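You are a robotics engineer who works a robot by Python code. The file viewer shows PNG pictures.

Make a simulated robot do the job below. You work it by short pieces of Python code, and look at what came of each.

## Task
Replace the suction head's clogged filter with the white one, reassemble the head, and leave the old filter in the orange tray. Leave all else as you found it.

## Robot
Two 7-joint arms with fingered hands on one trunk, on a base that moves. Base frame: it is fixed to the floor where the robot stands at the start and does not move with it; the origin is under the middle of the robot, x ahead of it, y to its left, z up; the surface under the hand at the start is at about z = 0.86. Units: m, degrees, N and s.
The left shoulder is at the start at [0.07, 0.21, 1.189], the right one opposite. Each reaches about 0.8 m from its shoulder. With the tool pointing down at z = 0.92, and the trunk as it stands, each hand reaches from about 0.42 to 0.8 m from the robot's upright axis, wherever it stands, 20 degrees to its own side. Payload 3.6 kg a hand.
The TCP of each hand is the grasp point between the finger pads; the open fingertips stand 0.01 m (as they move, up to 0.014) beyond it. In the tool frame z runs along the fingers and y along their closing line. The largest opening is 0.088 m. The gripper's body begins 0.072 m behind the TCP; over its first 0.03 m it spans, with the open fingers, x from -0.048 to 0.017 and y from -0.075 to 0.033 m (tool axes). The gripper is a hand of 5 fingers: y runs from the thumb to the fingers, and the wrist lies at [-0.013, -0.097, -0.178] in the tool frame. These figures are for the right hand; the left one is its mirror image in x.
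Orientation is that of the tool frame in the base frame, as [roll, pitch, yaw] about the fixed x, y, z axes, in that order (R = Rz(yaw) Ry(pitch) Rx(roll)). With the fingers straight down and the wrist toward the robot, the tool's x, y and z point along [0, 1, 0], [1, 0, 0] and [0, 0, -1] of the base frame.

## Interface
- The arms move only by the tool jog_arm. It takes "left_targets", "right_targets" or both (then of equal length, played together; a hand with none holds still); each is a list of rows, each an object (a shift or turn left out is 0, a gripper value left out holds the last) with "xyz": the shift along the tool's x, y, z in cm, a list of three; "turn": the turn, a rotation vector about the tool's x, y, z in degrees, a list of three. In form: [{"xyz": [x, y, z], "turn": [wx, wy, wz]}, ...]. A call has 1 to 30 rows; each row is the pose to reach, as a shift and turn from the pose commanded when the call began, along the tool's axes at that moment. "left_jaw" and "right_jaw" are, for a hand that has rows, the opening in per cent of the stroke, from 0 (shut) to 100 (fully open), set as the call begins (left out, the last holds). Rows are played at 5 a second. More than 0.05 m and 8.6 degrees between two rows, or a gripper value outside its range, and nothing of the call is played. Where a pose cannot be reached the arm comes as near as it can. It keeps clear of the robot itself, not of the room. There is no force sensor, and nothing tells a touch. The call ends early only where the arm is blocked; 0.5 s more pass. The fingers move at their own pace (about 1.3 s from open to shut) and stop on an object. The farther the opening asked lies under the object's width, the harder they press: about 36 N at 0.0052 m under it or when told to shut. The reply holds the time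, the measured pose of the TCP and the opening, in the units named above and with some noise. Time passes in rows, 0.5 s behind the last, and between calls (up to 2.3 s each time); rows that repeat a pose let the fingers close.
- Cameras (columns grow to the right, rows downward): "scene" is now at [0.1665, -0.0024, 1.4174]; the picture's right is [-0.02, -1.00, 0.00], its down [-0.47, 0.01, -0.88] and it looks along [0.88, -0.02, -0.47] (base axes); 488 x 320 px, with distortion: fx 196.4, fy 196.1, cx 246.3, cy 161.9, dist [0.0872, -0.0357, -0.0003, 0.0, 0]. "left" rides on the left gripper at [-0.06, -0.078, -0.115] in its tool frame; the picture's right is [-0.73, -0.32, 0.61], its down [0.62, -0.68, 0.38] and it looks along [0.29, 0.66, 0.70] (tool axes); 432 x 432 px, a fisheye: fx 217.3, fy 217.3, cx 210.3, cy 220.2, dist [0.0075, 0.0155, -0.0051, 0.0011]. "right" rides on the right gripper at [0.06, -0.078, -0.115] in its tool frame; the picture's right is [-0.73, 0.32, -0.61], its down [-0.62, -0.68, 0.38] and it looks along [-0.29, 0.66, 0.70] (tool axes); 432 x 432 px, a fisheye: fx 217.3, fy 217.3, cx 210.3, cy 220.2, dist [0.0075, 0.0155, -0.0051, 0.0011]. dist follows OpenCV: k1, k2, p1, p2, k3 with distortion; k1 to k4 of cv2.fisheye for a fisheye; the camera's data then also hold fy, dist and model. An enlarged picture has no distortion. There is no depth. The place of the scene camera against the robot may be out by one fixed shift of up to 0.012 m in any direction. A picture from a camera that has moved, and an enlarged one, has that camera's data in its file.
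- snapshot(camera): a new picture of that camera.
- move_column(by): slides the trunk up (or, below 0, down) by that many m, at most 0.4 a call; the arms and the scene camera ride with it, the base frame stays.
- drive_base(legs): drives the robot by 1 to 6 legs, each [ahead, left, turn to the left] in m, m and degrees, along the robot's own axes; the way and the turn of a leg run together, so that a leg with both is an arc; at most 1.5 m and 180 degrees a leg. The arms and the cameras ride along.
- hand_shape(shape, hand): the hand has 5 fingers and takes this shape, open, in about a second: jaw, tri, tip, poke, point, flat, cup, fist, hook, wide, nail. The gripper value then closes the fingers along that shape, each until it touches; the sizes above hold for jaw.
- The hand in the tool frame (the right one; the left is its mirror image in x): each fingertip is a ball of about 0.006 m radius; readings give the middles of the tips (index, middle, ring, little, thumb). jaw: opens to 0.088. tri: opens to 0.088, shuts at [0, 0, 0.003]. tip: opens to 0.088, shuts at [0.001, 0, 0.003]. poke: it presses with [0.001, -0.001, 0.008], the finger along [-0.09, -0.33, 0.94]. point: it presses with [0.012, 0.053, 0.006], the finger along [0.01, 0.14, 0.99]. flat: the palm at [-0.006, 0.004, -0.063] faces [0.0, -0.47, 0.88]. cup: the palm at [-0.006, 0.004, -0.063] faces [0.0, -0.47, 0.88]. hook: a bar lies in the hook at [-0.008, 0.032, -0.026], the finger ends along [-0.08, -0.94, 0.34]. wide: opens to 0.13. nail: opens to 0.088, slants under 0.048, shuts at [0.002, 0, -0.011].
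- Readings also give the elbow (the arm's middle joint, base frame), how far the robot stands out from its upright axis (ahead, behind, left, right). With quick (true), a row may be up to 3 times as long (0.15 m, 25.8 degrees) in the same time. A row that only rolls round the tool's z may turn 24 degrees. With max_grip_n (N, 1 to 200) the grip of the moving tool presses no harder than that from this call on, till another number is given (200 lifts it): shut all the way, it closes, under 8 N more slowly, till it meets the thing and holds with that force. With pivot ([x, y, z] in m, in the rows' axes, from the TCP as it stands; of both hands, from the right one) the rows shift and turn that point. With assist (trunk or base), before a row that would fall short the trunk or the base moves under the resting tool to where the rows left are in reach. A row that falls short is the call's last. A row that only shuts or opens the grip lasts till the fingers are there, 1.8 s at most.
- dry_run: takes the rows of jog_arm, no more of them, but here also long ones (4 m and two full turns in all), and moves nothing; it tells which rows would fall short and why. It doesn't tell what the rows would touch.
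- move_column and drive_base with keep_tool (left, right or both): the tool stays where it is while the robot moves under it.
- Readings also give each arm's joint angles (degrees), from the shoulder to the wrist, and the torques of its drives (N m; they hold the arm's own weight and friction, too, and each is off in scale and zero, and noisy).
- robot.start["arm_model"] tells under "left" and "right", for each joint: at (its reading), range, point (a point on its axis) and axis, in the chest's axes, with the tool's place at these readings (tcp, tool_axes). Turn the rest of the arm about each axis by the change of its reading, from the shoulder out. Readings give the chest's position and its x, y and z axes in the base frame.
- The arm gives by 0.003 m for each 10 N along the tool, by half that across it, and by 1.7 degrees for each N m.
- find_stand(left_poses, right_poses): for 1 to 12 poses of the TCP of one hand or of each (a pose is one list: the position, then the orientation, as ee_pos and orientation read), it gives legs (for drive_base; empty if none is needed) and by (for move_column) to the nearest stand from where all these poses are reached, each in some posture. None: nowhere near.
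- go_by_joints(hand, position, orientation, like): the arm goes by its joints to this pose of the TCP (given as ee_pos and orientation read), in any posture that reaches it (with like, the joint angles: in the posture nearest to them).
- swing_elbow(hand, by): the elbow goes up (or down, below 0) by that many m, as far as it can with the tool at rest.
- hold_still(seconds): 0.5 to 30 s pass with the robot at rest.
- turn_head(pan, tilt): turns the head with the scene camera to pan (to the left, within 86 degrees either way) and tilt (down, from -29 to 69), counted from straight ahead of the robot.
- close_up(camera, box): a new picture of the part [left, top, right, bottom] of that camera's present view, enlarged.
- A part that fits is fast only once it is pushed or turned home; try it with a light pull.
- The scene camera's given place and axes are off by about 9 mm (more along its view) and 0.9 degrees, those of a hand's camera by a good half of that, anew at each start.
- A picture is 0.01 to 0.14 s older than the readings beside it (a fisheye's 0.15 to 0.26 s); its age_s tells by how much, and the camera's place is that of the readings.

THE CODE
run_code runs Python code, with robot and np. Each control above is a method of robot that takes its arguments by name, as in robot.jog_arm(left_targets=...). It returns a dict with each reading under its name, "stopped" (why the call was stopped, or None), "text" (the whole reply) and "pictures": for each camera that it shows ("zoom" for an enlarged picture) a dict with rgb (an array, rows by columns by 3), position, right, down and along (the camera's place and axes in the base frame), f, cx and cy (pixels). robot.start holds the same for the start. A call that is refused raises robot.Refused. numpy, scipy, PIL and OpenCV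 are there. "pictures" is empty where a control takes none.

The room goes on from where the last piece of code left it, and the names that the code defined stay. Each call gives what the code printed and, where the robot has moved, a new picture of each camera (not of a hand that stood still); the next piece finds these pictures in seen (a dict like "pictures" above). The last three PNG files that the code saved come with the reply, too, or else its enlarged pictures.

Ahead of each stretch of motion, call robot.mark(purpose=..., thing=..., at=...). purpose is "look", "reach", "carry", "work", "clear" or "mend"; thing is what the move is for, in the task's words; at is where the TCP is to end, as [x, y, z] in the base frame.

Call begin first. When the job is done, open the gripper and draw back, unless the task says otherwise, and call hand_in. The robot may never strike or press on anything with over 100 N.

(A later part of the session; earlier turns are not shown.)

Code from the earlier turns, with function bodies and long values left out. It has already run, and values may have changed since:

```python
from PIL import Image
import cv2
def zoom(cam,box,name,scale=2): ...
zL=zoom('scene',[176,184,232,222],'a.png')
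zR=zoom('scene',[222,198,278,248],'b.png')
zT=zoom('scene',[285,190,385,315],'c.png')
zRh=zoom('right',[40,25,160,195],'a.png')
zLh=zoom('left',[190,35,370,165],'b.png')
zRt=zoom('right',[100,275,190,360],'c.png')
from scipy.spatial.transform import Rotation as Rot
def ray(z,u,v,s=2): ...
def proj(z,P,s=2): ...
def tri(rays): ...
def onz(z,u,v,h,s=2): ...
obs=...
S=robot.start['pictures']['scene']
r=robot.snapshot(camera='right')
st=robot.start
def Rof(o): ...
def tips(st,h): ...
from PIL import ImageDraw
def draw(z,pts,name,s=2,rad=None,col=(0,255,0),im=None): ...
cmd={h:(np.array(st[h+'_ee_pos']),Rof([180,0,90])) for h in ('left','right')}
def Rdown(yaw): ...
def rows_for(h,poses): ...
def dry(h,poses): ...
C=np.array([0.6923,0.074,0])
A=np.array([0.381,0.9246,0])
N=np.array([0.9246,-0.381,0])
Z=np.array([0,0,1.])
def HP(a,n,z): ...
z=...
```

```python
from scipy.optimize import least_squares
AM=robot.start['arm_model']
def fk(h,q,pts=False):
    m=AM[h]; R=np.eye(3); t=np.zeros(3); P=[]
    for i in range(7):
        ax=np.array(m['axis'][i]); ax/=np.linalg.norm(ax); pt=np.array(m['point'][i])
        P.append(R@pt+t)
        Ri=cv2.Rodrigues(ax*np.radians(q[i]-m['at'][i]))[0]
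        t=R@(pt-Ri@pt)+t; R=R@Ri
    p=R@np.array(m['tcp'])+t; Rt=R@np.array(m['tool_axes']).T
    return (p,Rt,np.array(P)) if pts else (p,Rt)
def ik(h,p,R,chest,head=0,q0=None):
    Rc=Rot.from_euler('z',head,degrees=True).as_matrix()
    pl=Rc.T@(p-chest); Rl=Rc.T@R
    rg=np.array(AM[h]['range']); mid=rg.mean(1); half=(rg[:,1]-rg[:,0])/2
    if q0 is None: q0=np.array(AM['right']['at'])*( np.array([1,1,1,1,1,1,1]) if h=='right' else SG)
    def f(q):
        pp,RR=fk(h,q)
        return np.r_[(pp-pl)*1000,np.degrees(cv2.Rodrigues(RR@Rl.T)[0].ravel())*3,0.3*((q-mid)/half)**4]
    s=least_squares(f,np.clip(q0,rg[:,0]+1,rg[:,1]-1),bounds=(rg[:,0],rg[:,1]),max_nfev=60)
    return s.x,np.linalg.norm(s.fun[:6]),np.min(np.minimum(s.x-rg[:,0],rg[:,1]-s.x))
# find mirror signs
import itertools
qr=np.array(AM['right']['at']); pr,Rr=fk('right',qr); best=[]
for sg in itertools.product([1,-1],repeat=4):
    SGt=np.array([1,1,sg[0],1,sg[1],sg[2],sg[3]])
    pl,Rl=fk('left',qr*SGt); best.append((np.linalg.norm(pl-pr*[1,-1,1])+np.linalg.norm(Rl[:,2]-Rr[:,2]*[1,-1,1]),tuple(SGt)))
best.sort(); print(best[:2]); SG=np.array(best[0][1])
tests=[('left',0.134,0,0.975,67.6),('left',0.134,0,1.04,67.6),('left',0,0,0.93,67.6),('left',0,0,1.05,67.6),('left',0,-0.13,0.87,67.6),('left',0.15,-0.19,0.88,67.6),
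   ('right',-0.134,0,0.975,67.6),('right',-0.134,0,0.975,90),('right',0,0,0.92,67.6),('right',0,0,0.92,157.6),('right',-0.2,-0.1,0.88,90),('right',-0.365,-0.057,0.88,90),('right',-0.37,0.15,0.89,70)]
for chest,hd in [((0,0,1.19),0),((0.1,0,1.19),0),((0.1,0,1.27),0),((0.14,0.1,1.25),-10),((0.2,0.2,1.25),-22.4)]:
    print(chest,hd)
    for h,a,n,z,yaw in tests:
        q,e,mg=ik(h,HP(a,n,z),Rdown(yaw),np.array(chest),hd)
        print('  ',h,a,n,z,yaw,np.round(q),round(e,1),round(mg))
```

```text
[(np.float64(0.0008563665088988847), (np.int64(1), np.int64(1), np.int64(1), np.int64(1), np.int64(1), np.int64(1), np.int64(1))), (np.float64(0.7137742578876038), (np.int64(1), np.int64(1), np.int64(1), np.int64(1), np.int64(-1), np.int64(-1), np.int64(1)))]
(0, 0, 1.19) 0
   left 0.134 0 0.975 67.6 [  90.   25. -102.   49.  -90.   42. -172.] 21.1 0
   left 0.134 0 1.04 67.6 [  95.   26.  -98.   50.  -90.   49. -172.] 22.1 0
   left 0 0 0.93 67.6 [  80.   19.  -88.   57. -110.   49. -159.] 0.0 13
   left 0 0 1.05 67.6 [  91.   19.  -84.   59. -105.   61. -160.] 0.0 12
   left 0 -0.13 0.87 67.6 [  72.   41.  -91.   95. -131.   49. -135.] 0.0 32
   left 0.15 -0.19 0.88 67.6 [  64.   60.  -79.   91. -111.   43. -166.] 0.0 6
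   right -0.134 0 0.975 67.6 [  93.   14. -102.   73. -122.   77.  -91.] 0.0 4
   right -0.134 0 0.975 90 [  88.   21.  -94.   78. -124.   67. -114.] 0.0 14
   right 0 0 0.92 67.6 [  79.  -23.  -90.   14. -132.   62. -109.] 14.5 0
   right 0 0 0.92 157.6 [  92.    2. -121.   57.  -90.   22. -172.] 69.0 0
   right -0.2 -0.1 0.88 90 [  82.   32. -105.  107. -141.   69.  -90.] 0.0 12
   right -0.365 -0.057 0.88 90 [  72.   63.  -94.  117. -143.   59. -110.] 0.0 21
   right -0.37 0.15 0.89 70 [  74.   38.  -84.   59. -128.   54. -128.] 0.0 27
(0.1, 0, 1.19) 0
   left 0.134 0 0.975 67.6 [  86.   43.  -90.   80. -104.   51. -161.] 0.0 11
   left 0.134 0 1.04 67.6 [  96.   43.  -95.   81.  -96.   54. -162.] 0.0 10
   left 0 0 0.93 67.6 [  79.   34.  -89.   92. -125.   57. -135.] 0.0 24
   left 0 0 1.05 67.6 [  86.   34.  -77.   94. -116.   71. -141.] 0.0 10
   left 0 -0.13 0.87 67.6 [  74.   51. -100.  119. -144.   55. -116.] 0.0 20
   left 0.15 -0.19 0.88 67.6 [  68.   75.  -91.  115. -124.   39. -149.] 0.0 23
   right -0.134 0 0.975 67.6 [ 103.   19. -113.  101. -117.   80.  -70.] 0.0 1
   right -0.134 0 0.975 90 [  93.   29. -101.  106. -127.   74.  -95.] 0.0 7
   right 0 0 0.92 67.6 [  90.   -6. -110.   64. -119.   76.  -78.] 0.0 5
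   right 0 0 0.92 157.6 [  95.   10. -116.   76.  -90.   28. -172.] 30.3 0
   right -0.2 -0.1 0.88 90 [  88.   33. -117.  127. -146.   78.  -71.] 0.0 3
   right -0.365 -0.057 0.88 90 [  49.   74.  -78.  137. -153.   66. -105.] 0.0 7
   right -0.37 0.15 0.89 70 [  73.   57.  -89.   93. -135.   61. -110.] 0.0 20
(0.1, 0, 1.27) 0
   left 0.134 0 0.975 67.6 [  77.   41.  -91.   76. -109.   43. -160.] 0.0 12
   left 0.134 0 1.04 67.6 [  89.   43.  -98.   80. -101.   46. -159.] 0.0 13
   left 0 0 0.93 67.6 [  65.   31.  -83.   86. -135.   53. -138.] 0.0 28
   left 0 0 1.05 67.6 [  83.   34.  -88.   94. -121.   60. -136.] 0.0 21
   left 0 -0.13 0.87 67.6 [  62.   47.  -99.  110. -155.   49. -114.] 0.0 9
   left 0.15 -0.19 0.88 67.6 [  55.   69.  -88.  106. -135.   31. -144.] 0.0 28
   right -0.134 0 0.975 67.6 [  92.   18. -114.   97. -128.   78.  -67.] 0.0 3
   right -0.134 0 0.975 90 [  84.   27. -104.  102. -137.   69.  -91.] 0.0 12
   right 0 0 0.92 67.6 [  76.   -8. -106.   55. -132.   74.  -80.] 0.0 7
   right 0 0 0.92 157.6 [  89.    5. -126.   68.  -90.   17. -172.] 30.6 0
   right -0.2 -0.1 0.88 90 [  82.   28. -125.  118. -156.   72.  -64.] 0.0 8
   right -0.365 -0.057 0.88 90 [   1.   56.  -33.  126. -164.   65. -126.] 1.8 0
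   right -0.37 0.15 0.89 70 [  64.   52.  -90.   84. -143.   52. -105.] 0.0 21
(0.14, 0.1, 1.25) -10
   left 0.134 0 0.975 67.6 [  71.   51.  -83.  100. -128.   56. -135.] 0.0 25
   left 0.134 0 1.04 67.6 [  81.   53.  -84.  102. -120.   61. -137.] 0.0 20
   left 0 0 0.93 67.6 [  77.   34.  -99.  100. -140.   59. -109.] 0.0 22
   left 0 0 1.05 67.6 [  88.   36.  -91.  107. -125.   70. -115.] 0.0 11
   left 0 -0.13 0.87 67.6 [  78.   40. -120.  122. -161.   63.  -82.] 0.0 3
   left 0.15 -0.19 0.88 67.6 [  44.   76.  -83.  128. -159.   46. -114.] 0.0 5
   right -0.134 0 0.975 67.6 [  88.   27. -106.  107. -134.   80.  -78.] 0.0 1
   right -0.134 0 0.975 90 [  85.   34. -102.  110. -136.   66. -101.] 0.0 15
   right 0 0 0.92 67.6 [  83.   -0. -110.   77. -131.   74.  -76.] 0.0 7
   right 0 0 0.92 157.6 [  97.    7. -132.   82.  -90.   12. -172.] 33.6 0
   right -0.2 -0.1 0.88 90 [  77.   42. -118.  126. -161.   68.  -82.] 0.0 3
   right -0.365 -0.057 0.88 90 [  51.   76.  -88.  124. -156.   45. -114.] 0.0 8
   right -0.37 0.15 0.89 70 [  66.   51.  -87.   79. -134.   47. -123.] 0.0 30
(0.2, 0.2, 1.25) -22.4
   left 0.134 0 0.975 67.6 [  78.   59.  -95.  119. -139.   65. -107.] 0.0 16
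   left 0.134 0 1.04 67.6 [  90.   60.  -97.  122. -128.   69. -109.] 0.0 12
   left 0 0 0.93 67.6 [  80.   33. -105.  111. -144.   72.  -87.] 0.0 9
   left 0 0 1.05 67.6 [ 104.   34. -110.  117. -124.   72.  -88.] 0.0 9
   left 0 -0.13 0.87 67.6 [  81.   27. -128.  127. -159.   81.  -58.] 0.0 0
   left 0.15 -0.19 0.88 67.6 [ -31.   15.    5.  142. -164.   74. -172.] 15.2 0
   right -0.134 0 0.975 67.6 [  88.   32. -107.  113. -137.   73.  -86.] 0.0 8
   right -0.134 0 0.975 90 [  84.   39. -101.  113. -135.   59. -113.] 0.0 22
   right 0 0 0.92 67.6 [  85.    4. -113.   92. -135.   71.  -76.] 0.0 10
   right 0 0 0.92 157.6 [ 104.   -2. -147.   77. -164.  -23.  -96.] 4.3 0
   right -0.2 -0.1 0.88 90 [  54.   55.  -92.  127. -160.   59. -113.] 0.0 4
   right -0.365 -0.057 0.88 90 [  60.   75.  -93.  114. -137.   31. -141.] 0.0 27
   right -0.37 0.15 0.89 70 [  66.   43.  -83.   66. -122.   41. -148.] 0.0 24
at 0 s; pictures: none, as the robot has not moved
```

```python
Lp=robot.start['pictures']['left'];Rp=robot.start['pictures']['right']
def ortho(z,h,xr,yr,res=0.002,gain=2.5):
    xs=np.arange(xr[1],xr[0],-res); ys=np.arange(yr[1],yr[0],-res)
    X,Y=np.meshgrid(xs,ys,indexing='ij')
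    uv=proj(z,np.stack([X.ravel(),Y.ravel(),np.full(X.size,h)],1),1).reshape(X.shape+(2,)).astype(np.float32)
    im=cv2.remap(z['rgb'],uv[...,0],uv[...,1],cv2.INTER_CUBIC)
    im=np.clip(im*gain,0,255).astype(np.uint8).copy()
    for x in np.arange(np.ceil(xr[0]*10)/10,xr[1],0.1):
        v=int((xr[1]-x)/res); cv2.putText(im,'%.1f'%x,(0,v),0,0.4,(0,255,0)); cv2.line(im,(25,v),(35,v),(0,255,0))
    for y in np.arange(np.ceil(yr[0]*10)/10,yr[1],0.1):
        u=int((yr[1]-y)/res); cv2.putText(im,'%.1f'%y,(u-10,12),0,0.4,(0,255,0)); cv2.line(im,(u,15),(u,25),(0,255,0))
    return im
Image.fromarray(ortho(Lp,0.05,(-0.2,1.0),(-0.8,1.0))).save('a.png')
Image.fromarray(ortho(Rp,0.05,(-0.2,1.0),(-1.0,0.8))).save('b.png')
Image.fromarray(ortho(S,0.865,(0.3,1.0),(-0.6,0.7),0.0013,1.5)).save('c.png')
```

```text
at 0 s; pictures: a.png, b.png, c.png
```

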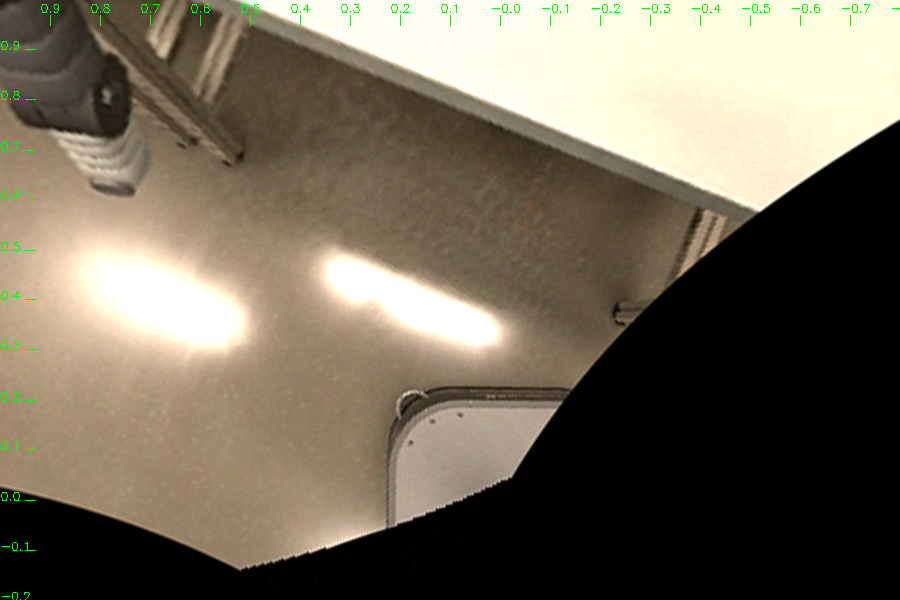

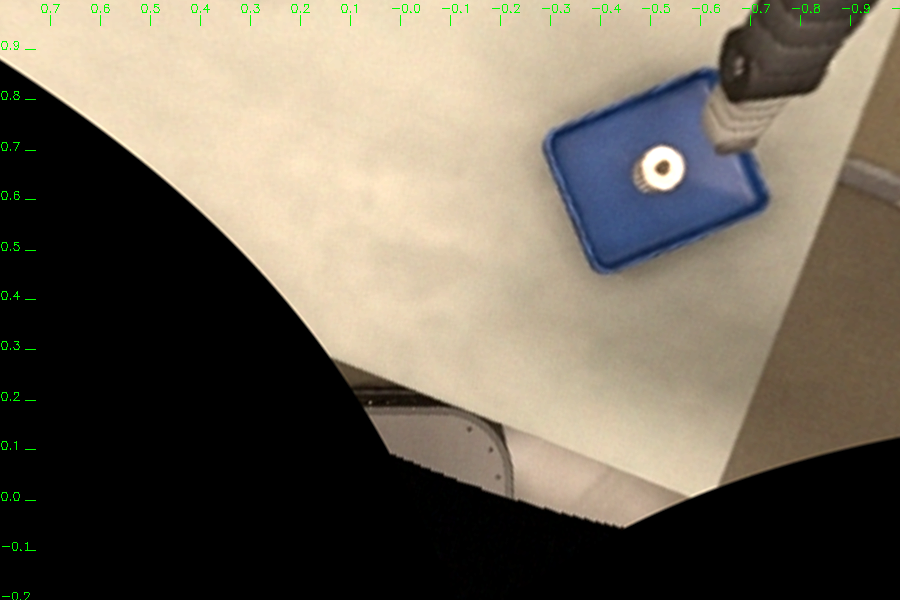

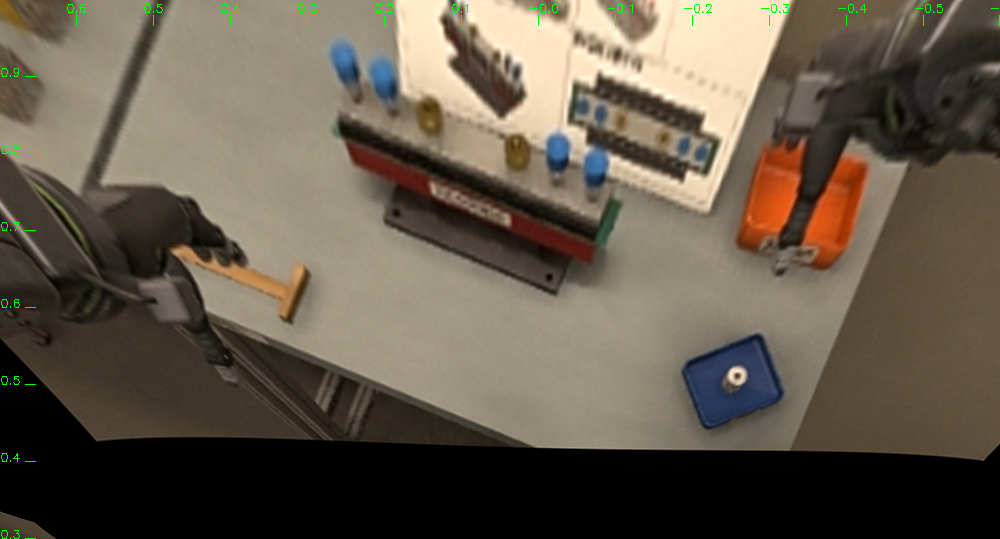

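```python
views=[]   # every picture kept for calibration
def keep(z,cam,state,tag):
    z=dict(z); z['cam']=cam; z['tag']=tag
    if cam!='scene':
        z['tp']=np.array(state[cam+'_ee_pos']); z['to']=np.array(state[cam+'_orientation'])
    views.append(z); return z
for z,c,t in [(zL,'scene','s0L'),(zR,'scene','s0R'),(zT,'scene','s0T'),(zRh,'right','r0'),(zLh,'left','l0'),(zRt,'right','r0T')]:
    keep(z,c,robot.start,t)
robot.mark(purpose='reach',thing="suction head",at=[0.62,-0.14,1.075])
r=robot.drive_base(legs=[[0.10,0.05,0]])
print(r['text'])
r=robot.turn_head(pan=0,tilt=45)
print(r['text']); st=r
```

```text
time: 2.0
left_ee_pos: [0.5323, 0.3153, 1.0584]
left_orientation: [-179.9, 0.0, 90.0]
left_width: 0.0877
left_shape: jaw
left_fingertips: [[-0.0054, 0.049, 0.0021], [0.0091, 0.0501, 0.0035], [0.0229, 0.0502, 0.0005], [0.0365, 0.0484, -0.0152], [-0.0004, -0.0502, 0.0016]]
left_joint angles: [-16.9, 116.3, 18.4, 136.5, 71.3, -53.0, 69.3]
left_joint torques: [6.4, 7.04, 5.59, -1.86, -0.34, 0.26, -0.08]
left_elbow: [0.2399, 0.5282, 1.3198]
right_ee_pos: [0.6213, -0.1378, 1.0746]
right_orientation: [-179.8, 0.0, 90.0]
right_width: 0.0877
right_shape: jaw
right_fingertips: [[0.0046, 0.0489, 0.0025], [-0.0095, 0.0498, 0.0031], [-0.0231, 0.0491, 0.0003], [-0.036, 0.0471, -0.0158], [0.0001, -0.0491, 0.0006]]
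right_joint angles: [95.3, 55.1, -84.0, 118.2, -115.5, 80.9, -115.9]
right_joint torques: [11.29, -1.01, 5.64, -1.05, -0.29, -0.26, -0.11]
right_elbow: [0.3672, -0.3961, 1.2102]
trunk travel left (down, up): [-0.725, 0.215]
robot x, y, heading: [0.1018, 0.049, 0.1]
stands out: [0.584, 0.267, 0.558, 0.511]
chest position: [0.1036, 0.0498, 1.1899]
chest axes: [[1.0, -0.0001, -0.0018], [0.0001, 1.0, 0.0], [0.0018, 0.0, 1.0]]
head pan, tilt: [-1.3, 27.6]
time: 3.2
left_ee_pos: [0.5329, 0.3163, 1.0564]
left_orientation: [-179.9, 0.0, 90.0]
left_width: 0.0877
left_shape: jaw
left_fingertips: [[-0.0054, 0.049, 0.0021], [0.0091, 0.0501, 0.0035], [0.0229, 0.0502, 0.0005], [0.0365, 0.0484, -0.0152], [-0.0004, -0.0502, 0.0016]]
left_joint angles: [-16.9, 116.3, 18.4, 136.5, 71.3, -53.0, 69.3]
left_joint torques: [6.78, 6.83, 5.53, -1.99, -0.42, 0.22, -0.04]
left_elbow: [0.2399, 0.5282, 1.3198]
right_ee_pos: [0.6218, -0.1375, 1.0743]
right_orientation: [-179.8, 0.0, 90.0]
right_width: 0.0877
right_shape: jaw
right_fingertips: [[0.0046, 0.0489, 0.0025], [-0.0095, 0.0498, 0.0031], [-0.0231, 0.0491, 0.0003], [-0.036, 0.0471, -0.0158], [0.0001, -0.0491, 0.0006]]
right_joint angles: [95.3, 55.1, -84.0, 118.2, -115.5, 80.9, -115.9]
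right_joint torques: [11.71, -0.83, 5.43, -0.93, -0.35, -0.17, -0.03]
right_elbow: [0.3672, -0.3961, 1.2102]
trunk travel left (down, up): [-0.725, 0.215]
robot x, y, heading: [0.1018, 0.049, 0.1]
stands out: [0.585, 0.267, 0.559, 0.51]
chest position: [0.1021, 0.0501, 1.1882]
chest axes: [[1.0, 0.0, -0.0023], [0.0, 1.0, -0.0002], [0.0023, 0.0002, 1.0]]
head pan, tilt: [0.0, 44.9]
at 3 s; pictures: scene, right, left
```

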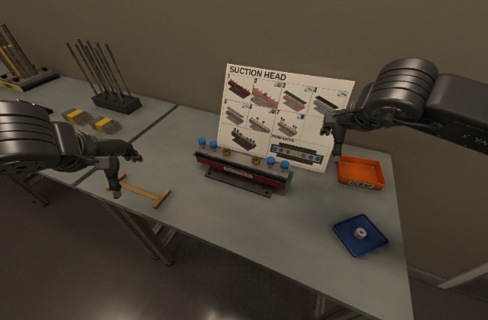

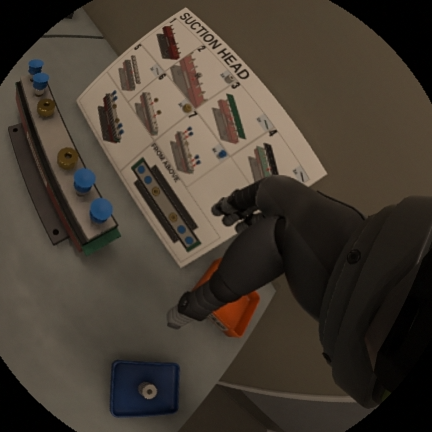

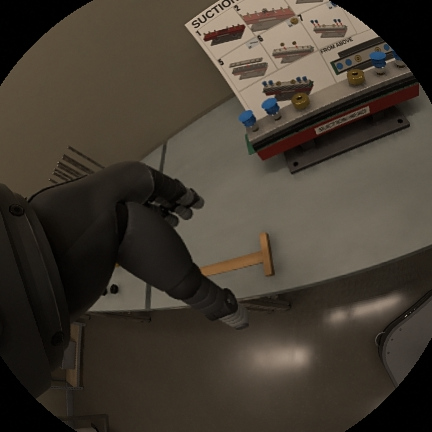

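```python
for i in range(3):
    z=robot.snapshot(camera='right')['pictures']['right']; print(z['position'],z['right'],z['along'])
def boxat(cam,P,rad,full=None):
    full=full or robot.snapshot(camera=cam)['pictures'][cam]
    P=np.array(P,float); dd=P-full['position'];dd/=np.linalg.norm(dd);a=np.cross(dd,[0.3,0.5,0.8]);a/=np.linalg.norm(a);b=np.cross(dd,a)
    c=proj(full,[P+rad*(np.cos(t)*a+np.sin(t)*b) for t in np.linspace(0,2*np.pi,16)],1)
    H,W=full['rgb'].shape[:2]
    lo=np.clip(c.min(0),0,[W-8,H-8]);hi=np.clip(c.max(0),8,[W,H])
    return [int(lo[0]),int(lo[1]),int(np.ceil(hi[0])),int(np.ceil(hi[1]))]
def upright(z,P,rad,size=800,up=Z,gain=1.0):
    # re-render a picture as a pinhole camera that looks straight at P
    al=np.array(P,float)-z['position'];D=np.linalg.norm(al);al/=D
    rt=np.cross(al,up);rt/=np.linalg.norm(rt);dn=np.cross(al,rt)
    f=size/2*D/rad;c=(size-1)/2
    U,V=np.meshgrid(np.arange(size),np.arange(size))
    d=al+((U.ravel()-c)/f)[:,None]*rt+((V.ravel()-c)/f)[:,None]*dn
    uv=proj(z,z['position']+d,1).reshape(size,size,2).astype(np.float32)
    im=cv2.remap(z['rgb'],uv[...,0],uv[...,1],cv2.INTER_CUBIC)
    im=np.clip(255*(im/255.)**0.75*gain,0,255).astype(np.uint8)
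    return dict(rgb=im,position=np.array(z['position']),right=rt,down=dn,along=al,f=f,cx=c,cy=c,src=z)
V={}
def look(cam,P,rad,tag,name=None,size=800,up=Z):
    z=robot.close_up(camera=cam,box=boxat(cam,P,rad))['pictures']['zoom']
    z=dict(z);z['cam']=cam
    u=upright(z,P,rad,size,up);u['cam']=cam;V[tag]=u
    if name: Image.fromarray(u['rgb']).save(name)
    return u
look('right',HP(-0.105,0,0.96),0.075,'r1R','a.png')
look('left',HP(0.105,0,0.96),0.075,'l1L','b.png')
look('right',HP(0.105,0,0.96),0.075,'r1L','c.png')
_=look('left',HP(-0.105,0,0.96),0.075,'l1R')
_=look('scene',HP(-0.105,0,0.96),0.075,'s1R');_=look('scene',HP(0.105,0,0.96),0.075,'s1L')
```

```text
[ 0.5428 -0.0781  1.19  ] [ 0.3253 -0.726   0.6059] [ 0.6554 -0.2889 -0.6979]
[ 0.5428 -0.0781  1.19  ] [ 0.3253 -0.726   0.6059] [ 0.6554 -0.2889 -0.6979]
[ 0.5428 -0.0781  1.19  ] [ 0.3253 -0.726   0.6059] [ 0.6554 -0.2889 -0.6979]
at 3 s; pictures: a.png, b.png, c.png
```

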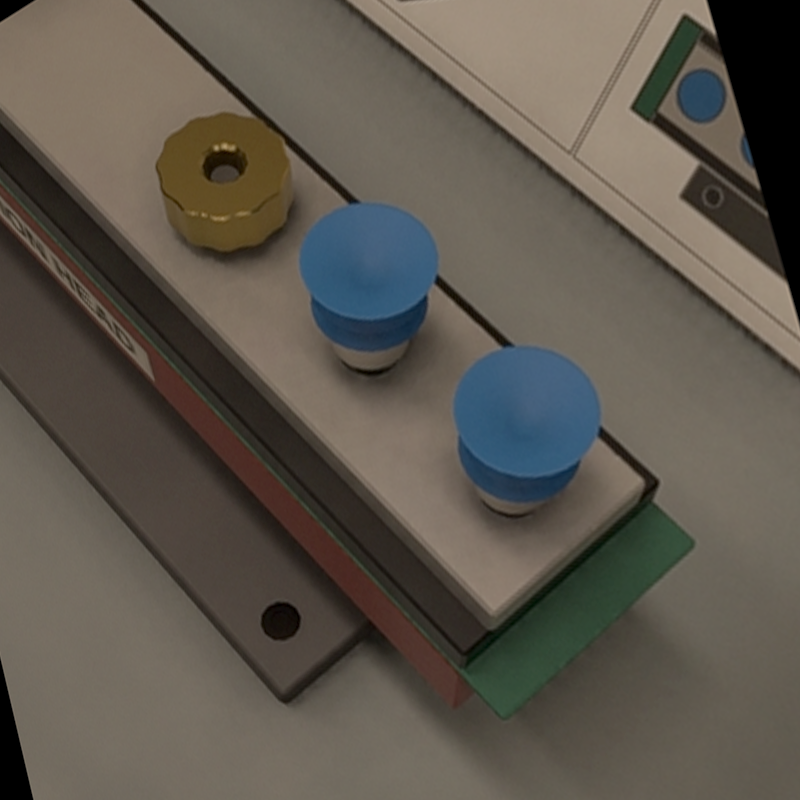

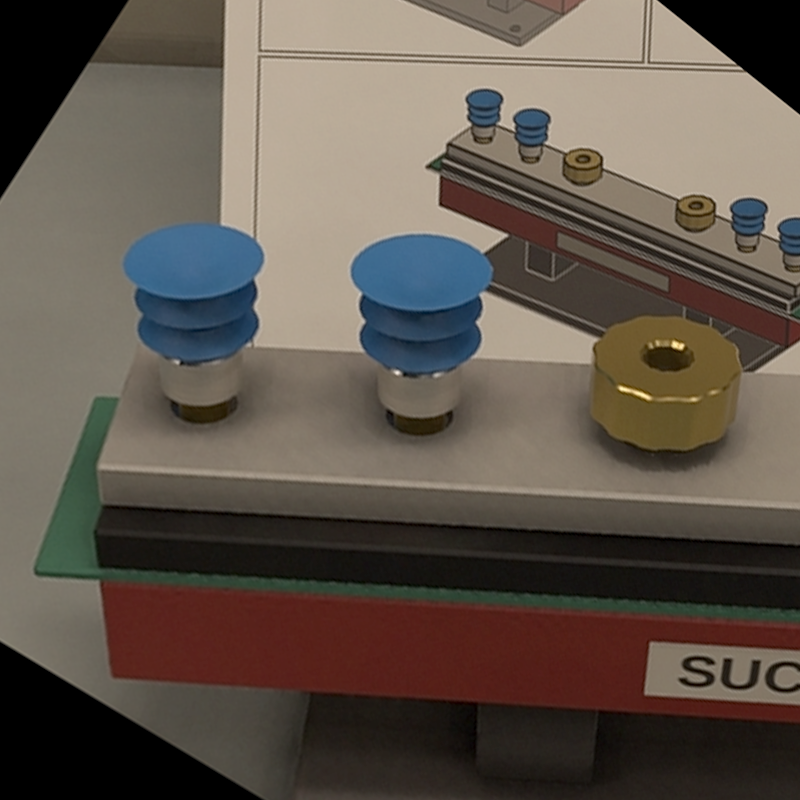

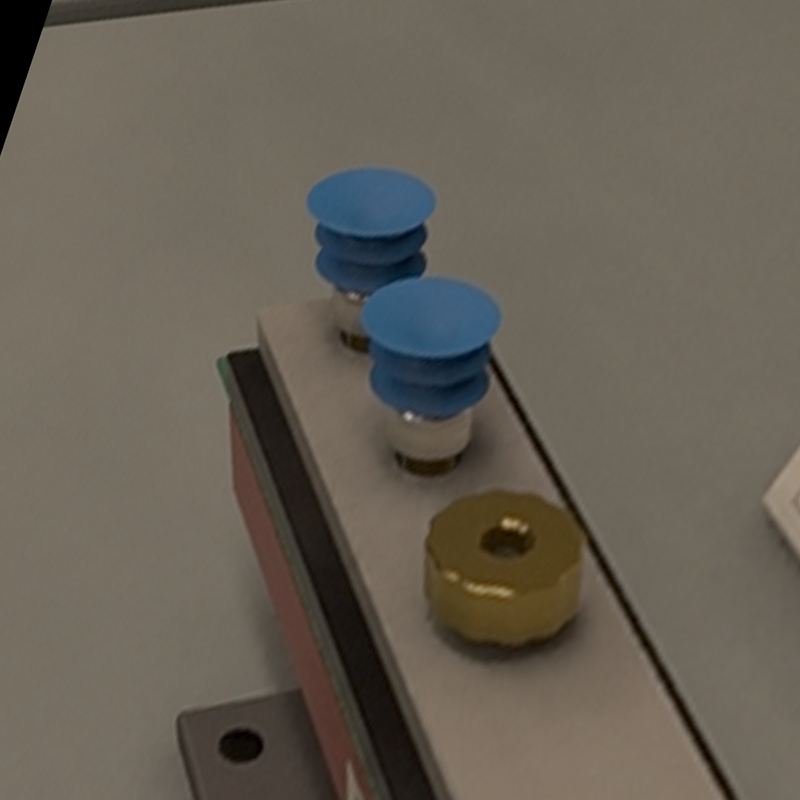

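```python
for c in ('right','left'):
    for nm,z,s_ in (('start',robot.start['pictures'][c],robot.start),('seen',seen[c],st),('snap',robot.snapshot(camera=c)['pictures'][c],st)):
        R=Rof(s_[c+'_orientation']);p=np.array(s_[c+'_ee_pos'])
        print(c,nm,z['position'],R.T@(z['position']-p),R.T@z['right'],R.T@z['down'],R.T@z['along'])
Image.fromarray(V['l1R']['rgb']).save('a.png');Image.fromarray(V['s1R']['rgb']).save('b.png');Image.fromarray(V['s1L']['rgb']).save('c.png')
```

```text
right start [ 0.4416 -0.1265  1.189 ] [ 0.062  -0.0803 -0.1137] [-0.7264  0.3207 -0.6078] [-0.6236 -0.6794  0.387 ] [-0.2887  0.66    0.6935]
right seen [ 0.5428 -0.0781  1.19  ] [ 0.0594 -0.0794 -0.1154] [-0.726   0.3232 -0.607 ] [-0.6241 -0.6804  0.3843] [-0.2889  0.6578  0.6956]
right snap [ 0.5428 -0.0781  1.19  ] [ 0.0594 -0.0794 -0.1154] [-0.726   0.3232 -0.607 ] [-0.6241 -0.6804  0.3843] [-0.2889  0.6578  0.6956]
left start [0.3545 0.204  1.1725] [-0.0629 -0.0777 -0.1141] [-0.7266 -0.3233  0.6063] [ 0.6233 -0.6814  0.3836] [0.2891 0.6566 0.6967]
left seen [0.4549 0.2563 1.1728] [-0.06   -0.0782 -0.1163] [-0.727  -0.3222  0.6064] [ 0.6226 -0.6819  0.384 ] [0.2898 0.6566 0.6964]
left snap [0.4549 0.2563 1.1728] [-0.06   -0.0782 -0.1163] [-0.727  -0.3222  0.6064] [ 0.6226 -0.6819  0.384 ] [0.2898 0.6566 0.6964]
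at 3 s; pictures: a.png, b.png, c.png
```

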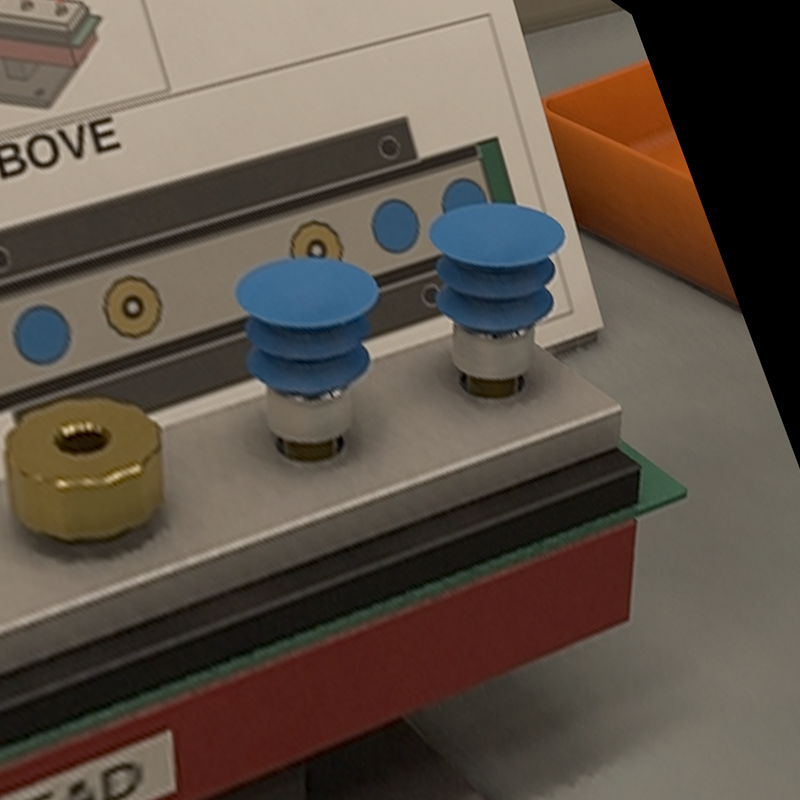

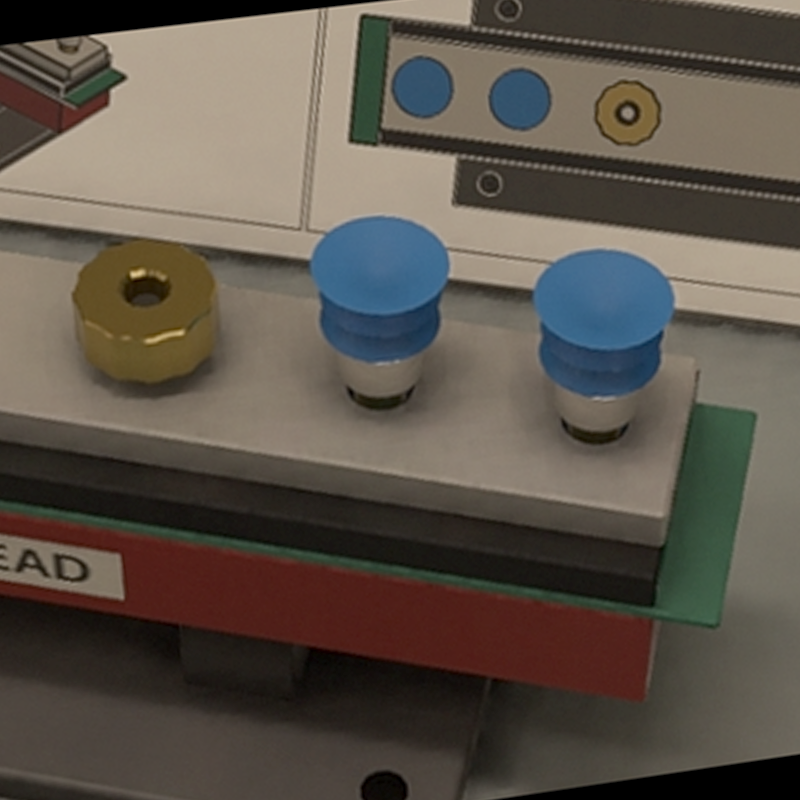

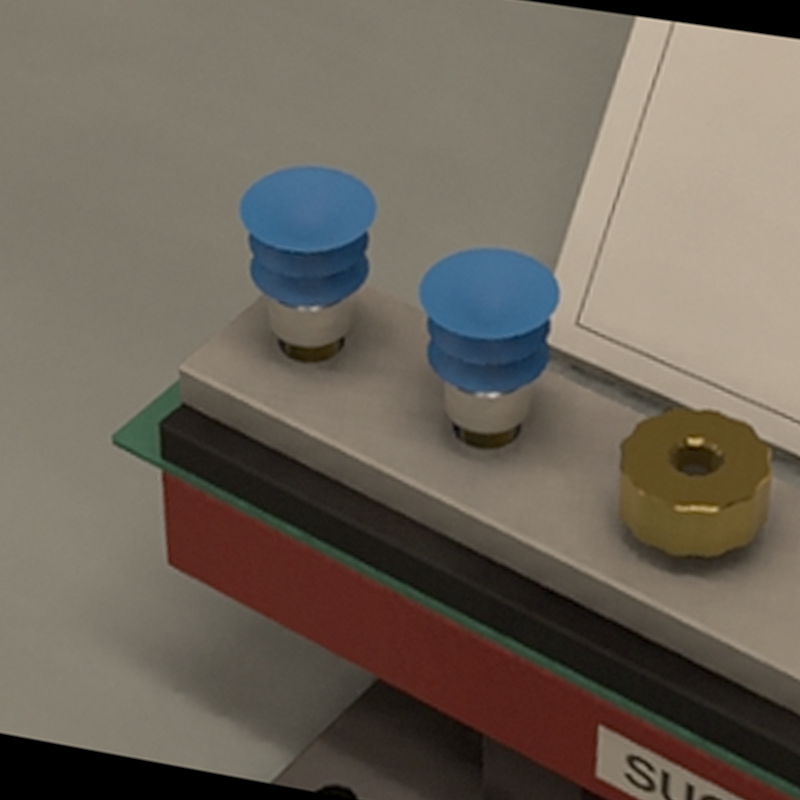

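```python
chest=np.array([0.1025,0.05,1.189])
for h in ('left','right'): cmd[h]=(cmd[h][0]+np.array([0.1004,0.0497,-0.0003]),cmd[h][1])
tgt=HP(0.134,-0.02,1.06)
qg,e,mg=ik('left',tgt,Rdown(75),chest,0,np.array([86,50,-90,90,70,-52,25.]));print(qg,e,mg)
q0=np.array(st['left_joint angles'])
for s in np.linspace(0,1,11):
    p,R,P=fk('left',q0+(qg-q0)*s,True);print(round(s,1),p+chest,R[:,2],P[3]+chest)
print(dry('right',[(HP(-0.134,0,1.03),Rdown(100)),(HP(-0.134,0,0.975),Rdown(100))]))
print(dry('right',[(HP(-0.049,0,1.0),Rdown(100)),(HP(-0.049,0,0.965),Rdown(80)),(HP(-0.049,0,0.965),Rdown(150)),(HP(-0.049,0,0.965),Rdown(170))]))
print(dry('right',[(HP(0,0,1.0),Rdown(140)),(HP(0,0,0.92),Rdown(150)),(HP(0,0,0.92),Rdown(157))]))
```

```text
[ 91.16    40.7926 -83.1868  88.9039  69.8416 -66.8995  36.1762] 0.00022464105938103685 14.10052237668468
0.0 [0.5301 0.3161 1.0602] [ 0.0025  0.0008 -1.    ] [0.2378 0.5309 1.3196]
0.1 [0.5464 0.3654 1.0688] [ 0.0518 -0.0603 -0.9968] [0.2091 0.5491 1.2885]
0.2 [0.5579 0.4005 1.0651] [ 0.084  -0.1344 -0.9874] [0.1938 0.561  1.2504]
0.3 [0.5707 0.4175 1.0519] [ 0.0979 -0.214  -0.9719] [0.1935 0.5665 1.2101]
0.4 [0.5883 0.4153 1.0346] [ 0.0922 -0.2882 -0.9531] [0.2081 0.5653 1.173 ]
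0.5 [0.611  0.3952 1.0193] [ 0.0674 -0.3439 -0.9366] [0.2354 0.5575 1.1438]
0.6 [0.6367 0.3612 1.0102] [ 0.0289 -0.3678 -0.9295] [0.2722 0.5436 1.1263]
0.7 [0.6623 0.3189 1.0098] [-0.0123 -0.3488 -0.9371] [0.3139 0.5241 1.123 ]
0.8 [0.6856 0.275  1.0181] [-0.0404 -0.2805 -0.959 ] [0.3557 0.4995 1.1347]
0.9 [0.7062 0.2355 1.0347] [-0.0398 -0.1621 -0.986 ] [0.3927 0.4707 1.1607]
1.0 [0.7249 0.2055 1.06  ] [ 0. -0. -1.] [0.4206 0.4385 1.1986]
every row is in reach
right fingertips at the last pose, as now bent (base frame): [[0.687, -0.036, 0.973], [0.69, -0.049, 0.972], [0.692, -0.063, 0.975], [0.693, -0.076, 0.991], [0.59, -0.058, 0.974]]
right hand would fall short: row 3, 4 (row 3: joint 7 at its end (1 is at the shoulder); short by 0.0 m and 6.0 degrees; another posture of the arm reaches the last pose; with assist the robot looks for a place from which the rows are in reach)
right fingertips at the last pose, as now bent (base frame): [[0.675, 0.079, 0.963], [0.689, 0.077, 0.962], [0.703, 0.075, 0.965], [0.715, 0.071, 0.981], [0.663, -0.02, 0.964]]
right hand would fall short: row 2, 3 (row 2: joint 7 at its end (1 is at the shoulder); short by 0.052 m and 7.0 degrees; another posture of the arm reaches the last pose; with assist the robot looks for a place from which the rows are in reach)
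right fingertips at the last pose, as now bent (base frame): [[0.705, 0.122, 0.918], [0.718, 0.117, 0.917], [0.731, 0.112, 0.92], [0.742, 0.105, 0.936], [0.671, 0.029, 0.919]]
at 3 s; pictures: scene
```

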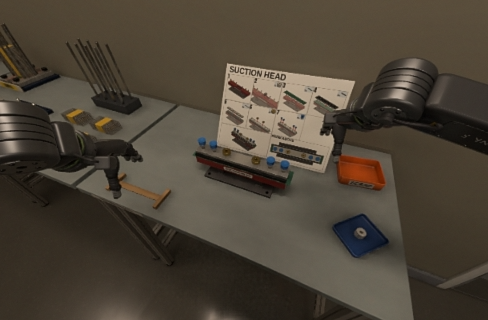

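```python
def eul(R): return Rot.from_matrix(R).as_euler('xyz',degrees=True)
def brief(r,hs=('left','right')):
    print('t',r['time'],'stopped',r['stopped'])
    for h in hs:
        print(h,'pos',r[h+'_ee_pos'],'err mm',np.round(1000*(np.array(r[h+'_ee_pos'])-cmd[h][0]),1),'ori',r[h+'_orientation'],'rot err',np.round(Rot.from_matrix(Rof(r[h+'_orientation'])@cmd[h][1].T).as_rotvec(degrees=True),1),'w',r[h+'_width'])
        print('   q',r[h+'_joint angles'],'tau',r[h+'_joint torques']); print('   tips',r[h+'_fingertips'])
qr0=np.array(st['right_joint angles'])
qrg,e,mg=ik('right',HP(-0.134,0,1.04),Rdown(100),chest,0,np.array([85,30,-95,100,50,-65,70.]));print(qrg,e,mg)
for s in np.linspace(0,1,11):
    p,R,P=fk('right',qr0+(qrg-qr0)*s,True);print(round(s,1),p+chest,R[:,2],P[3]+chest)
tgt=HP(0.134,-0.005,1.04)
qg,e,mg=ik('left',tgt,Rdown(75),chest,0,qg)
robot.mark(purpose='reach',thing='outer left suction cup',at=tgt.tolist())
r=robot.hand_shape(shape='tri',hand='left')
r=robot.go_by_joints(hand='left',position=tgt.tolist(),orientation=[180,0,75],like=qg.tolist())
cmd['left']=(tgt,Rdown(75)); st=r
brief(r); print(r['chest position'])
```

```text
[ 96.7851  41.3124 -93.1758 110.7094  62.3344 -71.6447  64.8687] 0.0001372492817527026 9.355320444183391
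0.0 [ 0.6182 -0.1371  1.0765] [ 0.0025  0.0001 -1.    ] [ 0.3678 -0.3956  1.2111]
0.1 [ 0.5878 -0.0497  1.0821] [-0.1837  0.4886 -0.853 ] [ 0.3734 -0.3907  1.2117]
0.2 [0.5628 0.0194 1.1219] [-0.288   0.8461 -0.4485] [ 0.3789 -0.3857  1.2123]
0.3 [0.56   0.0611 1.1798] [-0.1841  0.9813  0.0565] [ 0.3842 -0.3805  1.2129]
0.4 [0.5845 0.0742 1.2325] [0.1388 0.8872 0.44  ] [ 0.3894 -0.3753  1.2136]
0.5 [0.6286 0.0643 1.2597] [0.5601 0.6362 0.5306] [ 0.3945 -0.3699  1.2142]
0.6 [0.6757 0.0411 1.2515] [0.8924 0.3396 0.2973] [ 0.3994 -0.3644  1.2149]
0.7 [0.7084 0.0136 1.2113] [ 0.9849  0.0981 -0.1426] [ 0.4042 -0.3588  1.2156]
0.8 [ 0.7145 -0.0118  1.1519] [ 0.8017 -0.0335 -0.5967] [ 0.4089 -0.353   1.2163]
0.9 [ 0.6907 -0.0328  1.0898] [ 0.4266 -0.0539 -0.9028] [ 0.4134 -0.3472  1.217 ]
1.0 [ 0.6412 -0.0499  1.04  ] [ 0.  0. -1.] [ 0.4177 -0.3413  1.2177]
t 7.3 stopped None
left pos [0.7405, 0.1996, 1.0388] err mm [ 1.8 -0.2 -1.2] ori [-179.8, 0.2, 74.9] rot err [-0.1  0.2 -0.1] w 0.0865
   q [90.2, 38.9, -84.9, 85.8, 69.2, -64.0, 35.8] tau [14.19, -0.14, 7.32, 0.45, -0.28, 0.49, 0.01]
   tips [[-0.0066, 0.0491, 0.0022], [0.0074, 0.05, 0.0022], [0.021, -0.0064, -0.0471], [0.0299, -0.0067, -0.0518], [-0.0004, -0.0502, 0.0016]]
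right pos [0.6209, -0.1385, 1.0725] err mm [-1.   0.3 -2.2] ori [-179.8, 0.0, 90.0] rot err [0.  0.2 0. ] w 0.0877
   q [95.3, 55.3, -84.0, 118.5, -115.6, 81.0, -115.7] tau [11.72, -0.53, 5.53, -1.09, -0.28, -0.16, -0.05]
   tips [[0.0046, 0.0489, 0.0025], [-0.0095, 0.0498, 0.0031], [-0.0231, 0.0491, 0.0003], [-0.036, 0.0471, -0.0158], [0.0001, -0.0491, 0.0006]]
[0.1043, 0.0493, 1.1904]
at 7 s; pictures: scene, left
```

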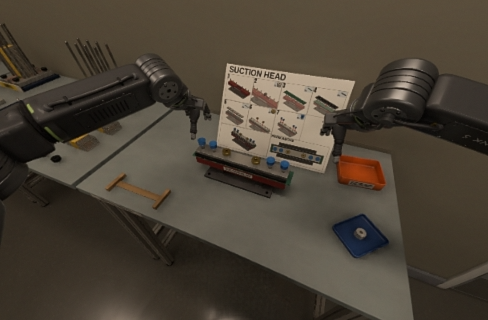

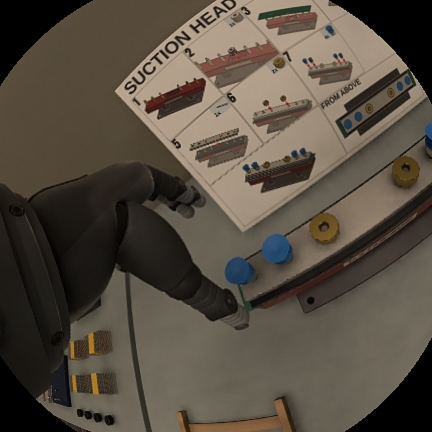

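```python
def seg(p0,R0,p1,R1,step=0.04,astep=8.0,n=None):
    p0=np.array(p0,float);p1=np.array(p1,float)
    rv=Rot.from_matrix(R1@R0.T).as_rotvec()
    if n is None: n=max(1,int(np.ceil(max(np.linalg.norm(p1-p0)/step,np.degrees(np.linalg.norm(rv))/astep)-1e-9)))
    return [(p0+(p1-p0)*s,Rot.from_rotvec(rv*s).as_matrix()@R0) for s in np.arange(1,n+1)/n]
def bez(p0,R0,ctrl,p1,R1,step=0.04,astep=8.0,n=None):
    # smooth Bezier path with eased ends
    from math import comb
    P=[np.array(p0,float)]+[np.array(c,float) for c in ctrl]+[np.array(p1,float)];k=len(P)-1
    t=np.linspace(0,1,400); B=sum(comb(k,i)*((1-t)**(k-i)*t**i)[:,None]*P[i] for i in range(k+1))
    L=np.r_[0,np.cumsum(np.linalg.norm(np.diff(B,axis=0),axis=1))]
    rv=Rot.from_matrix(R1@R0.T).as_rotvec()
    if n is None: n=max(2,int(np.ceil(1.3*max(L[-1]/step,np.degrees(np.linalg.norm(rv))/astep))))
    s=np.arange(1,n+1)/n; s=0.5*s+0.5*(3*s**2-2*s**3)
    return [(np.array([np.interp(x*L[-1],L,B[:,j]) for j in range(3)]),Rot.from_rotvec(rv*x).as_matrix()@R0) for x in s]
def go(left=None,right=None,lj=None,rj=None,show=True,**kw):
    global st
    a={}
    if left and right:
        n=max(len(left),len(right)); left=left+[left[-1]]*(n-len(left)); right=right+[right[-1]]*(n-len(right))
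    if left: a['left_targets']=rows_for('left',left)
    if right: a['right_targets']=rows_for('right',right)
    if lj is not None: a['left_jaw']=float(lj)
    if rj is not None: a['right_jaw']=float(rj)
    r=robot.jog_arm(**a,**kw); st=r
    if left: cmd['left']=left[-1]
    if right: cmd['right']=right[-1]
    if r['stopped']: print('!!! STOPPED',r['text'])
    if show: brief(r,[h for h,x in (('left',left),('right',right)) if x])
    return r
tgt=HP(-0.134,-0.003,1.025)
robot.mark(purpose='reach',thing='outer right suction cup',at=tgt.tolist())
r=robot.hand_shape(shape='tri',hand='right')
p0,R0=cmd['right']
r=go(right=bez(p0,R0,[tgt+[0,0,0.03]],tgt,Rdown(100),step=0.035),rj=55)
print(r['text'])
look('right',HP(-0.115,0,0.96),0.065,'r2R','a.png')
look('left',HP(0.115,0,0.96),0.065,'l2L','b.png')
look('right',HP(0.12,0,0.99),0.075,'r2L','c.png')
_=look('left',HP(-0.105,0,0.98),0.075,'l2R')
```

```text
t 10.2 stopped None
right pos [0.6375, -0.0477, 1.0253] err mm [-1.   1.1  0.3] ori [-179.8, -0.1, 99.9] rot err [ 0.1  0.2 -0.1] w 0.0491
   q [101.9, 41.0, -101.2, 112.7, -117.6, 67.4, -110.4] tau [13.5, -0.49, 5.54, -0.95, -0.34, -0.08, -0.04]
   tips [[0.0076, 0.0302, 0.0041], [-0.0075, 0.0297, 0.0026], [-0.021, -0.0058, -0.0458], [-0.0294, -0.0069, -0.0526], [0.0, -0.0316, 0.0028]]
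time: 10.2
left_ee_pos: [0.7405, 0.1986, 1.0386]
left_orientation: [-179.8, 0.2, 75.0]
left_width: 0.0865
left_shape: tri
left_fingertips: [[-0.0066, 0.0491, 0.0022], [0.0074, 0.05, 0.0022], [0.021, -0.0064, -0.0471], [0.0299, -0.0067, -0.0518], [-0.0004, -0.0502, 0.0016]]
left_joint angles: [91.6, 39.0, -86.7, 86.0, 70.1, -63.3, 36.3]
left_joint torques: [14.7, -0.97, 6.88, 0.15, -0.23, 0.4, -0.05]
left_elbow: [0.4277, 0.4322, 1.196]
right_ee_pos: [0.6375, -0.0477, 1.0253]
right_orientation: [-179.8, -0.1, 99.9]
right_width: 0.0491
right_shape: tri
right_fingertips: [[0.0076, 0.0302, 0.0041], [-0.0075, 0.0297, 0.0026], [-0.021, -0.0058, -0.0458], [-0.0294, -0.0069, -0.0526], [0.0, -0.0316, 0.0028]]
right_joint angles: [101.9, 41.0, -101.2, 112.7, -117.6, 67.4, -110.4]
right_joint torques: [13.5, -0.49, 5.54, -0.95, -0.34, -0.08, -0.04]
right_elbow: [0.4163, -0.3375, 1.2334]
right joints allow a turn about the tool's z of: [90.0, -40.0]
trunk travel left (down, up): [-0.725, 0.215]
robot x, y, heading: [0.1018, 0.049, 0.1]
stands out: [0.705, 0.267, 0.448, 0.456]
chest position: [0.1053, 0.049, 1.1872]
chest axes: [[1.0, 0.0, -0.0034], [0.0, 1.0, -0.0001], [0.0034, 0.0001, 1.0]]
head pan, tilt: [0.0, 44.9]
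at 10 s; pictures: scene, right, a.png, b.png, c.png
```

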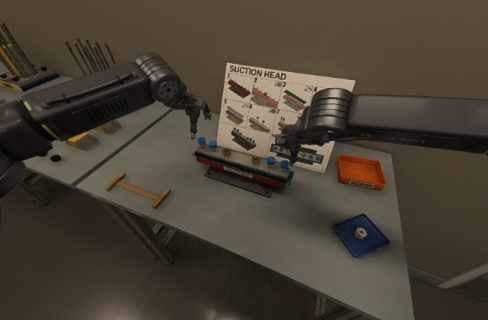

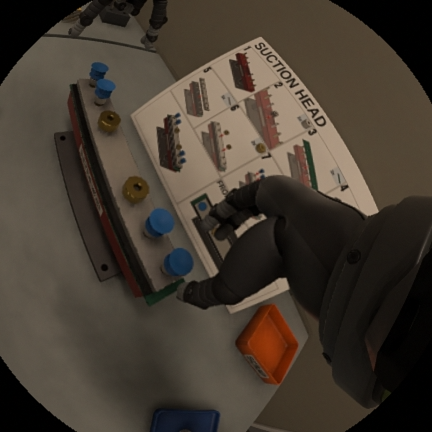

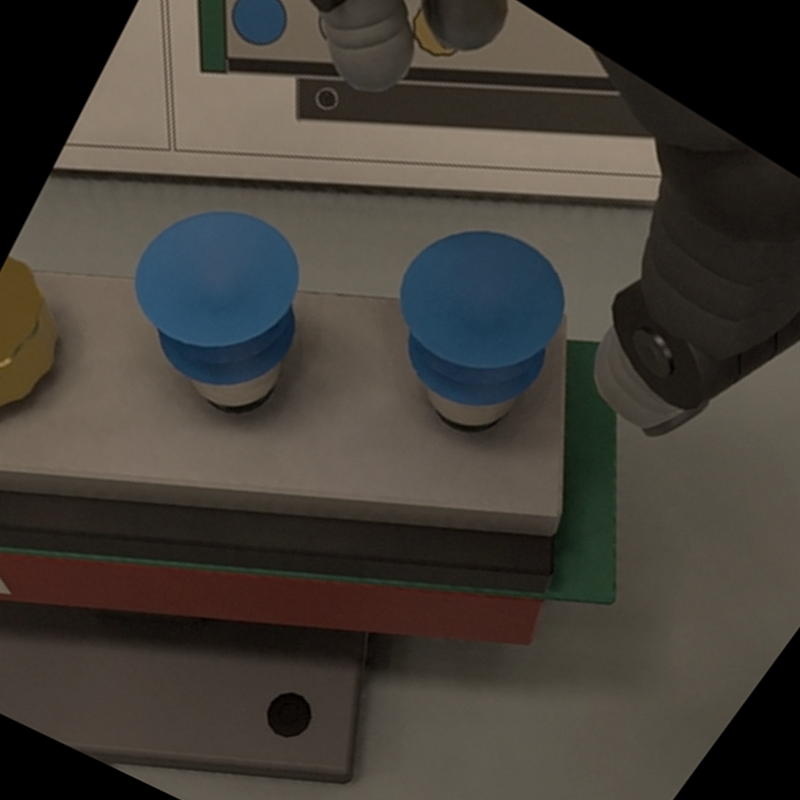

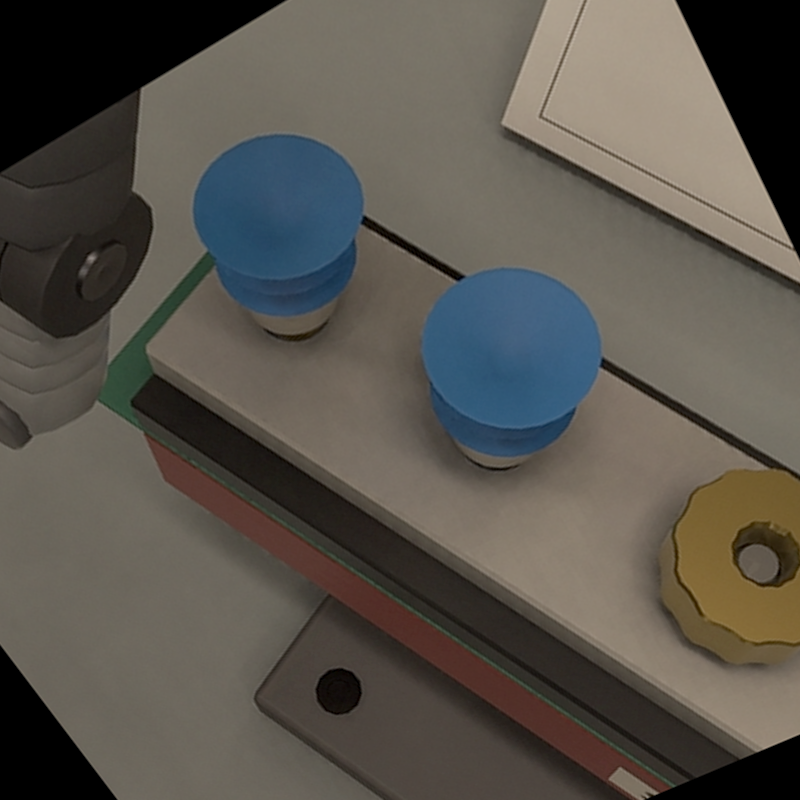

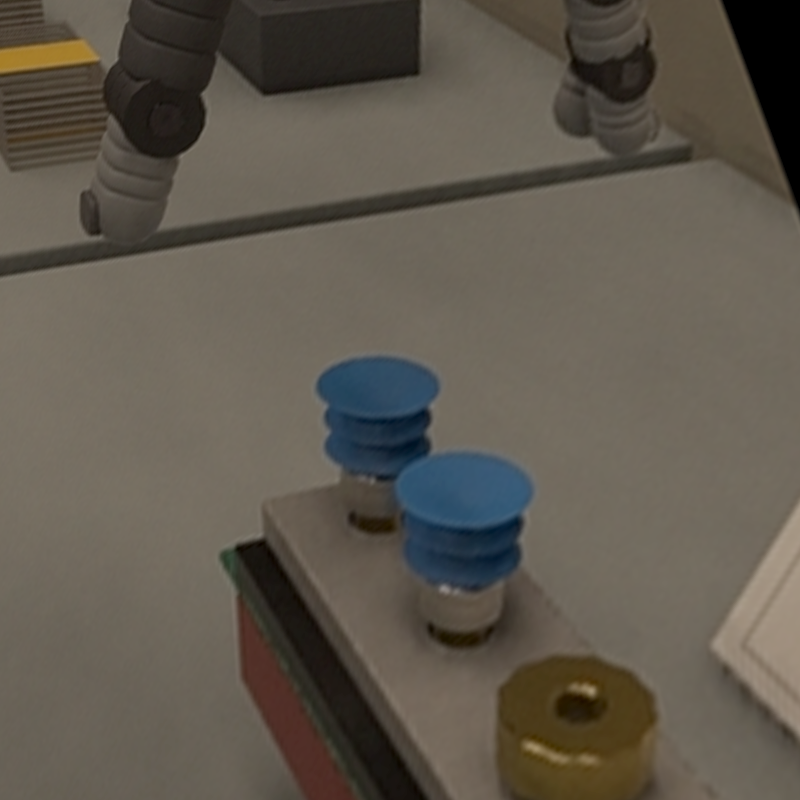

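```python
def ctips(h,state=None,pose=None):
    state=state or st; p,R=pose or cmd[h]
    return p+np.array(state[h+'_fingertips'])@R.T
def sheet(tags,name,cols=2):
    ims=[Image.fromarray(V[t]['rgb']) for t in tags]; w=ims[0].width
    o=Image.new('RGB',(w*cols,w*((len(ims)+cols-1)//cols)))
    for i,im in enumerate(ims):
        ImageDraw.Draw(im).text((4,4),tags[i],fill=(0,255,0)); o.paste(im,(w*(i%cols),w*(i//cols)))
    o.save(name)
st2=st; cmd2=dict(cmd)
TL=ctips('left');TR=ctips('right')
for cam in ('left','right','scene'):
    for h,T in (('L',TL),('R',TR)):
        look(cam,T[4],0.02,f'{cam[0]}2{h}th',size=400); look(cam,(T[0]+T[1])/2,0.02,f'{cam[0]}2{h}im',size=400)
sheet(['l2Lth','l2Lim','l2Rth','l2Rim'],'a.png');sheet(['r2Lth','r2Lim','r2Rth','r2Rim'],'b.png');sheet(['s2Lth','s2Lim','s2Rth','s2Rim'],'c.png')
```

```text
at 10 s; pictures: a.png, b.png, c.png
```

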